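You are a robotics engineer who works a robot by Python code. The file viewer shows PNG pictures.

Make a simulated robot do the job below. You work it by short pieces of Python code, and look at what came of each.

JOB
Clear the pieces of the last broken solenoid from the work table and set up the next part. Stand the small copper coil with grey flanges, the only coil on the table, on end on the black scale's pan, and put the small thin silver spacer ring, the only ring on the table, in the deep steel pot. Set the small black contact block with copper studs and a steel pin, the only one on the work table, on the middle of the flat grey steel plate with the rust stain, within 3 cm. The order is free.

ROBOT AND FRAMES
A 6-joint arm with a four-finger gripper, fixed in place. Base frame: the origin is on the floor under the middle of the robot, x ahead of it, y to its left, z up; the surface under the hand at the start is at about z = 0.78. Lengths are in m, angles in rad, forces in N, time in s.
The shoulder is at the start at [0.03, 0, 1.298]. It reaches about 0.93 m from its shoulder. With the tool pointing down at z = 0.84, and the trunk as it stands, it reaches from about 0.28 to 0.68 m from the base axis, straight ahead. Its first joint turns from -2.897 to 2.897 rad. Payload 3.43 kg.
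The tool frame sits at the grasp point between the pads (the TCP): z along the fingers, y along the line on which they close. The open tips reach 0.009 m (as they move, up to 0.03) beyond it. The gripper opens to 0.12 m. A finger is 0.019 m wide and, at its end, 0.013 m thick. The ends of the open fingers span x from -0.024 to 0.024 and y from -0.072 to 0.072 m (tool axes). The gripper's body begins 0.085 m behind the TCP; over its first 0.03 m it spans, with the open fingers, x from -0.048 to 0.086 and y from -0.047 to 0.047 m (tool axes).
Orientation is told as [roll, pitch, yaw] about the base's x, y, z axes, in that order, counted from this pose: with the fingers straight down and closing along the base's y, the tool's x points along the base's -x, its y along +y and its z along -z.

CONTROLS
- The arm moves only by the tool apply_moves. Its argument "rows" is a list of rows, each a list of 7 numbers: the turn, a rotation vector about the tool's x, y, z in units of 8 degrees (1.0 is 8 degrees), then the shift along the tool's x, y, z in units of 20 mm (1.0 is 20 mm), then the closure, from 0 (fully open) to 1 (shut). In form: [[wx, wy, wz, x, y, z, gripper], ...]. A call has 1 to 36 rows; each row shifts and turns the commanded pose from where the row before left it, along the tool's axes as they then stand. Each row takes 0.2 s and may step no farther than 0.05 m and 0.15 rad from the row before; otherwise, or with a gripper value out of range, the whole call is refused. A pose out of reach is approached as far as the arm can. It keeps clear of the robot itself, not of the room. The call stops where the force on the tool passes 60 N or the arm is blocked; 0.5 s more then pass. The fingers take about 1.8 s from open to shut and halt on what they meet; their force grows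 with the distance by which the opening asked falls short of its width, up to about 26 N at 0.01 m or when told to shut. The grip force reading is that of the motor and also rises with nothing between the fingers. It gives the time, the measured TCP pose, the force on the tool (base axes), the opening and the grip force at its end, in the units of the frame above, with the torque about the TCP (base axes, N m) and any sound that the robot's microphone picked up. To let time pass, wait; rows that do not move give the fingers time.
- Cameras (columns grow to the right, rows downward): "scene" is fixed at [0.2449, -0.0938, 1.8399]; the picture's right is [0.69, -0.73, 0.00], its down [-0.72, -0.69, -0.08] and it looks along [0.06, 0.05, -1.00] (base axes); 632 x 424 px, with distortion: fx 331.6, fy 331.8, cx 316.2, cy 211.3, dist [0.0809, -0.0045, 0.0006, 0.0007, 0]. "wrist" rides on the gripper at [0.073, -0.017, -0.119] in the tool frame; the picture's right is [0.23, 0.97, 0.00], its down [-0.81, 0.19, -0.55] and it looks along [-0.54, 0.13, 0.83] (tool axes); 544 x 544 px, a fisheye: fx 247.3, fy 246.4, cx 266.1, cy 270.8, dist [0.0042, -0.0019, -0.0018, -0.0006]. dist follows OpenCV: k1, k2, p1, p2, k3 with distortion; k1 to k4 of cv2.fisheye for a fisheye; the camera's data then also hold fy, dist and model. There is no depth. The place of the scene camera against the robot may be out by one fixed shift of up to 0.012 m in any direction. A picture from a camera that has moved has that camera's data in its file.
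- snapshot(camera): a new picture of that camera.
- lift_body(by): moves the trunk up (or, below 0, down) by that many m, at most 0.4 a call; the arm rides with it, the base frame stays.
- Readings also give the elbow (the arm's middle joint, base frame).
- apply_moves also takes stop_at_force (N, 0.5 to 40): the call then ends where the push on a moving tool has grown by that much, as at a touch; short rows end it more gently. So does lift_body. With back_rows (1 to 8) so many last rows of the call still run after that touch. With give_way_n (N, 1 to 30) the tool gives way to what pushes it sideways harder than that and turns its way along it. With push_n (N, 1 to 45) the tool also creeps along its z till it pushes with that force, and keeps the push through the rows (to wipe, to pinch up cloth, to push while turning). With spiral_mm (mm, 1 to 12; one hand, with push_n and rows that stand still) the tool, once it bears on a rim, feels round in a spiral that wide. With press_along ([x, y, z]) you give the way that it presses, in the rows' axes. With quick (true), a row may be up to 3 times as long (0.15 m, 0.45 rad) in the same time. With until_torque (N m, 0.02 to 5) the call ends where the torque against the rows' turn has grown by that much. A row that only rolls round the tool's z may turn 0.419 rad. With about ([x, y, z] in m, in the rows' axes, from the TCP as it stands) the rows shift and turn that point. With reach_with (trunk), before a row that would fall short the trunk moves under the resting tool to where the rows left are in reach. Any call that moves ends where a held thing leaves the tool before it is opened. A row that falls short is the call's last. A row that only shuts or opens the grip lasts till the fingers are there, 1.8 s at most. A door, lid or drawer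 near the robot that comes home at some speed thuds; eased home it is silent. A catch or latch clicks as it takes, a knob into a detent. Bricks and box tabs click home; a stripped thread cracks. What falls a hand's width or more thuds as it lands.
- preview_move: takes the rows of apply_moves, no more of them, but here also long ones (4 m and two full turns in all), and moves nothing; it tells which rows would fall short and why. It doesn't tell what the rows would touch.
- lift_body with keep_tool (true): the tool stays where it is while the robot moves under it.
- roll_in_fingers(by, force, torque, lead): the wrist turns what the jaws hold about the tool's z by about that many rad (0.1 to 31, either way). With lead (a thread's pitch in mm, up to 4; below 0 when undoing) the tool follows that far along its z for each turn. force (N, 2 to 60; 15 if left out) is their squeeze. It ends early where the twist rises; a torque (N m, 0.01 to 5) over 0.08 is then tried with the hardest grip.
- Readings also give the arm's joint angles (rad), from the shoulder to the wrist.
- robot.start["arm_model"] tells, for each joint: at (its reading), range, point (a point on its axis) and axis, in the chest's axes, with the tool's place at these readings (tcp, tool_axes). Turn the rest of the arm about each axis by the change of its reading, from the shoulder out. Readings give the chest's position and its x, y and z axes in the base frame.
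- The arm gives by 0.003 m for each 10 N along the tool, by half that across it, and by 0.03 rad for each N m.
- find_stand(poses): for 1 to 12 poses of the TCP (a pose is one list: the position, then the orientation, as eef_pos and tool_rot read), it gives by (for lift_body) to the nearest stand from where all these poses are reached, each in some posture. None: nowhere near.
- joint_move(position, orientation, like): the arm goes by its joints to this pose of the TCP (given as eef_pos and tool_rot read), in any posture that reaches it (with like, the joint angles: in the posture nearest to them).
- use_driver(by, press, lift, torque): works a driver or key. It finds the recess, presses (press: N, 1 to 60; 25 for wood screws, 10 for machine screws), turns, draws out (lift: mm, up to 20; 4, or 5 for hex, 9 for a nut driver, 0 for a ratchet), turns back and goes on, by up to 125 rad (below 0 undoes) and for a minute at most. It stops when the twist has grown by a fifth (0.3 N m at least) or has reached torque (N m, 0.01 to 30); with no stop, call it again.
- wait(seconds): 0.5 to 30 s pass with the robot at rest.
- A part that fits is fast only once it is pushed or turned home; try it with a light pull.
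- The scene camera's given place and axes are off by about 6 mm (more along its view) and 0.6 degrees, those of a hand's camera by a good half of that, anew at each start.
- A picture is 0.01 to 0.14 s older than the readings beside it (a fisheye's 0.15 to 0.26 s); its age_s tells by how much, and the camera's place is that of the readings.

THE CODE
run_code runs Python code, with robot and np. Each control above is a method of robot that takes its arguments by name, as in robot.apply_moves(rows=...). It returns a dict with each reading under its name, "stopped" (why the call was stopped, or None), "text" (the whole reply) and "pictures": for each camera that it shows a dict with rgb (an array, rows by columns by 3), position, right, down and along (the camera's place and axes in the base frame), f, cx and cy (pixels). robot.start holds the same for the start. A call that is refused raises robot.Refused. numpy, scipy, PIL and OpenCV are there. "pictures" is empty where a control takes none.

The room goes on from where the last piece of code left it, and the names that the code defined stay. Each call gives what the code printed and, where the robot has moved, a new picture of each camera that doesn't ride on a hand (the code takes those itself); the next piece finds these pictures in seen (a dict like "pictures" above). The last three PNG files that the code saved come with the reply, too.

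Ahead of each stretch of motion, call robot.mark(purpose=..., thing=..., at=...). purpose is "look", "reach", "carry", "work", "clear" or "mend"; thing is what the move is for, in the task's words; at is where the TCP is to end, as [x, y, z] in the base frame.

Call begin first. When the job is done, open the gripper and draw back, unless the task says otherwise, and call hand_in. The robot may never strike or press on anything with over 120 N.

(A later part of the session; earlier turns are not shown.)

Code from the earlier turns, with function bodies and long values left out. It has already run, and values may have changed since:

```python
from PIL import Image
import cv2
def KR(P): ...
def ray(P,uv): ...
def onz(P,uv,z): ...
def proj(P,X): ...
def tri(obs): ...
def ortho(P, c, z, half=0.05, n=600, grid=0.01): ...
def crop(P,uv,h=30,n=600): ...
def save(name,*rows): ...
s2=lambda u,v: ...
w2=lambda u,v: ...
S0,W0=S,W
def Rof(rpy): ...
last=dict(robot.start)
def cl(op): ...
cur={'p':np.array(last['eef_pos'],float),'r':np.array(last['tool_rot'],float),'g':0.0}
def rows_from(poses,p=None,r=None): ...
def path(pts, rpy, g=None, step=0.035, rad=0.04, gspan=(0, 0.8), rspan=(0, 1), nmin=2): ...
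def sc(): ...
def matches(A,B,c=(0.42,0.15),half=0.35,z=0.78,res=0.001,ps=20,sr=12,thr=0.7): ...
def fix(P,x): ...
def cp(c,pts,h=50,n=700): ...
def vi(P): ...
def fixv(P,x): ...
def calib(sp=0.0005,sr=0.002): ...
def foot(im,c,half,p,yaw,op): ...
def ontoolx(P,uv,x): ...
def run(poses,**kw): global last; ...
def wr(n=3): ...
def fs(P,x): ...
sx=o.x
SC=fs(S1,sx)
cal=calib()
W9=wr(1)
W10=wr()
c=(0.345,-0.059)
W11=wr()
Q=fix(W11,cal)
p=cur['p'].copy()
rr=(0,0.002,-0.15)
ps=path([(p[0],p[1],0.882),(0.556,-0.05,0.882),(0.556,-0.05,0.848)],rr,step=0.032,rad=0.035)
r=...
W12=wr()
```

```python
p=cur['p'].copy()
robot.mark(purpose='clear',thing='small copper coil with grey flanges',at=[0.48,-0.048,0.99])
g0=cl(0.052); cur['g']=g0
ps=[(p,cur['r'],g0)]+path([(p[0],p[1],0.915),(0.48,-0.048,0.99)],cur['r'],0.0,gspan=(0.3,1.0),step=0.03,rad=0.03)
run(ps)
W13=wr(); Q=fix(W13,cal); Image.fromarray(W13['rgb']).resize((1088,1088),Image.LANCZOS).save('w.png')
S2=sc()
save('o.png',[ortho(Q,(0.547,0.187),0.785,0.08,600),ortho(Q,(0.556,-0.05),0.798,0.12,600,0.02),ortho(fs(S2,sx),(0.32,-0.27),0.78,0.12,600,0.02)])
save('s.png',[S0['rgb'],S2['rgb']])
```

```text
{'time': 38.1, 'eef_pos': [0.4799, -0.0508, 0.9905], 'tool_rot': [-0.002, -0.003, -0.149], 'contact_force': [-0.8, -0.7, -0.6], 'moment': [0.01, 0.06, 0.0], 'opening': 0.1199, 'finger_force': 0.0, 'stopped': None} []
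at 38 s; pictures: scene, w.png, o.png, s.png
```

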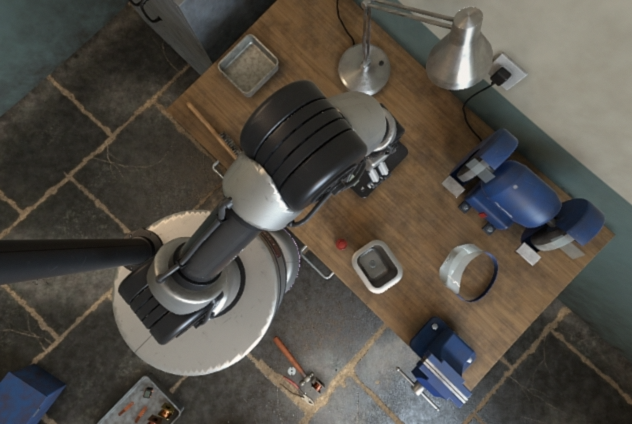

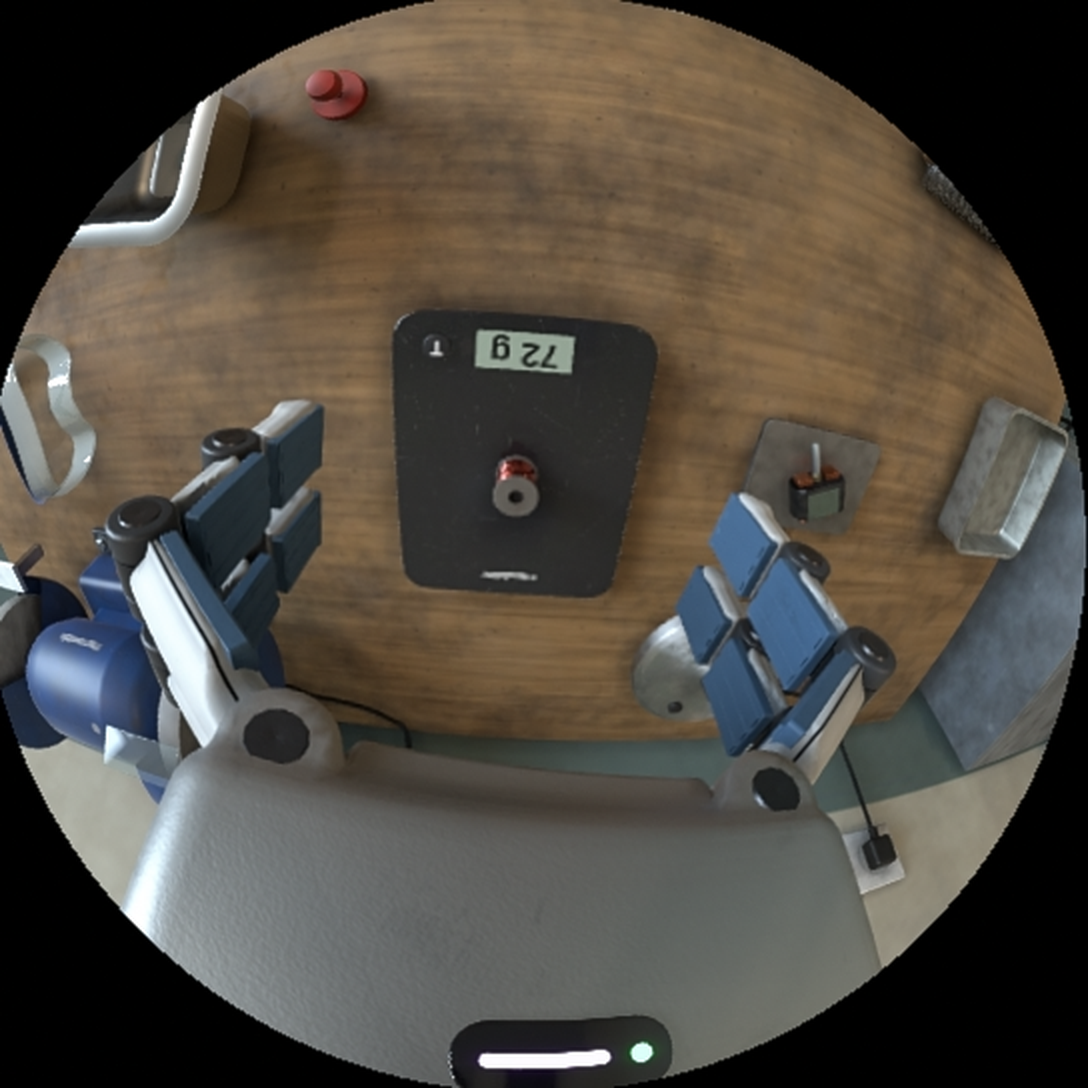

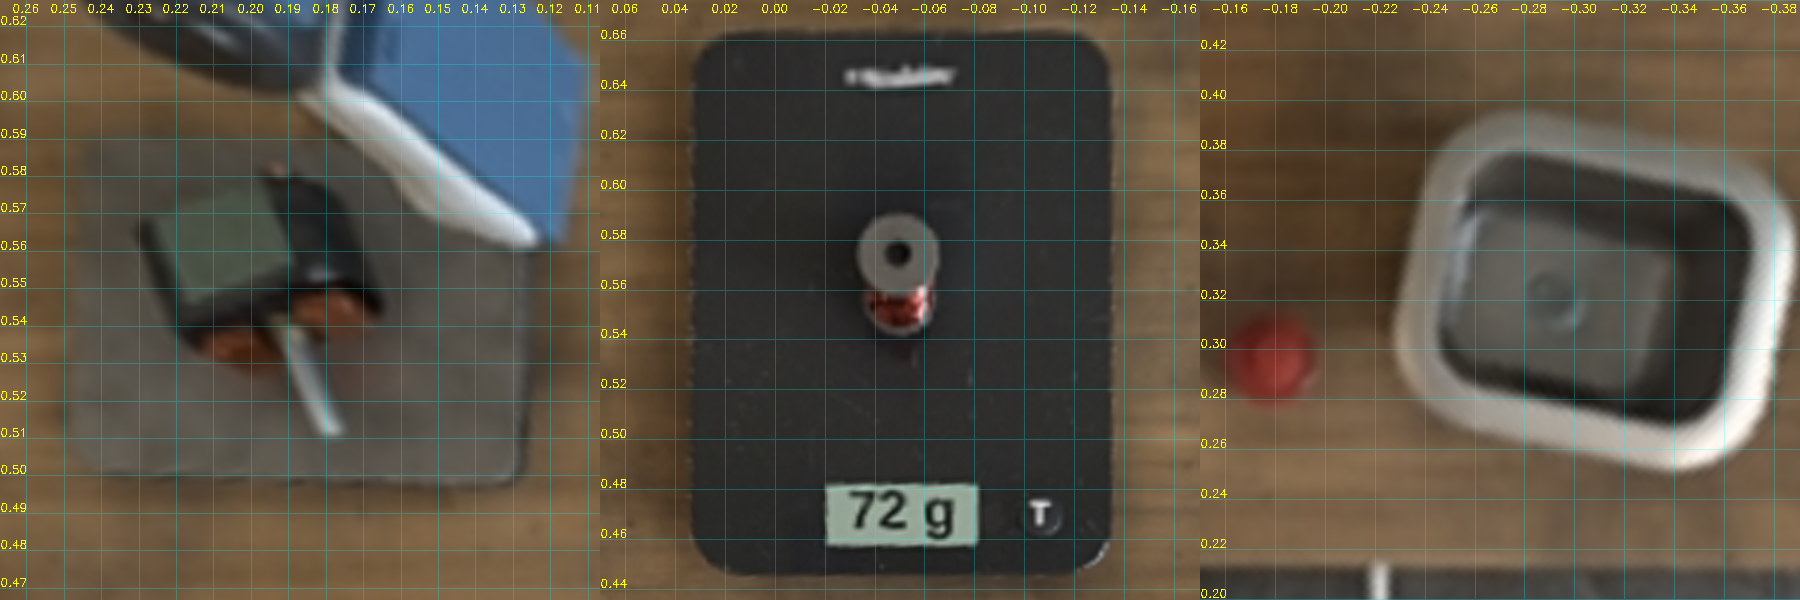

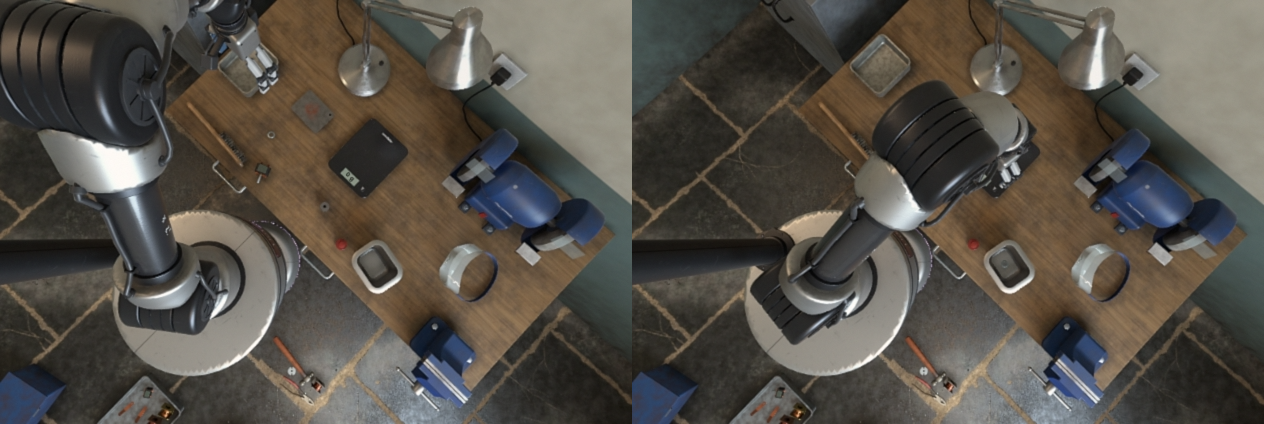

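Request:
hand_in()

```text
Handed in.
```

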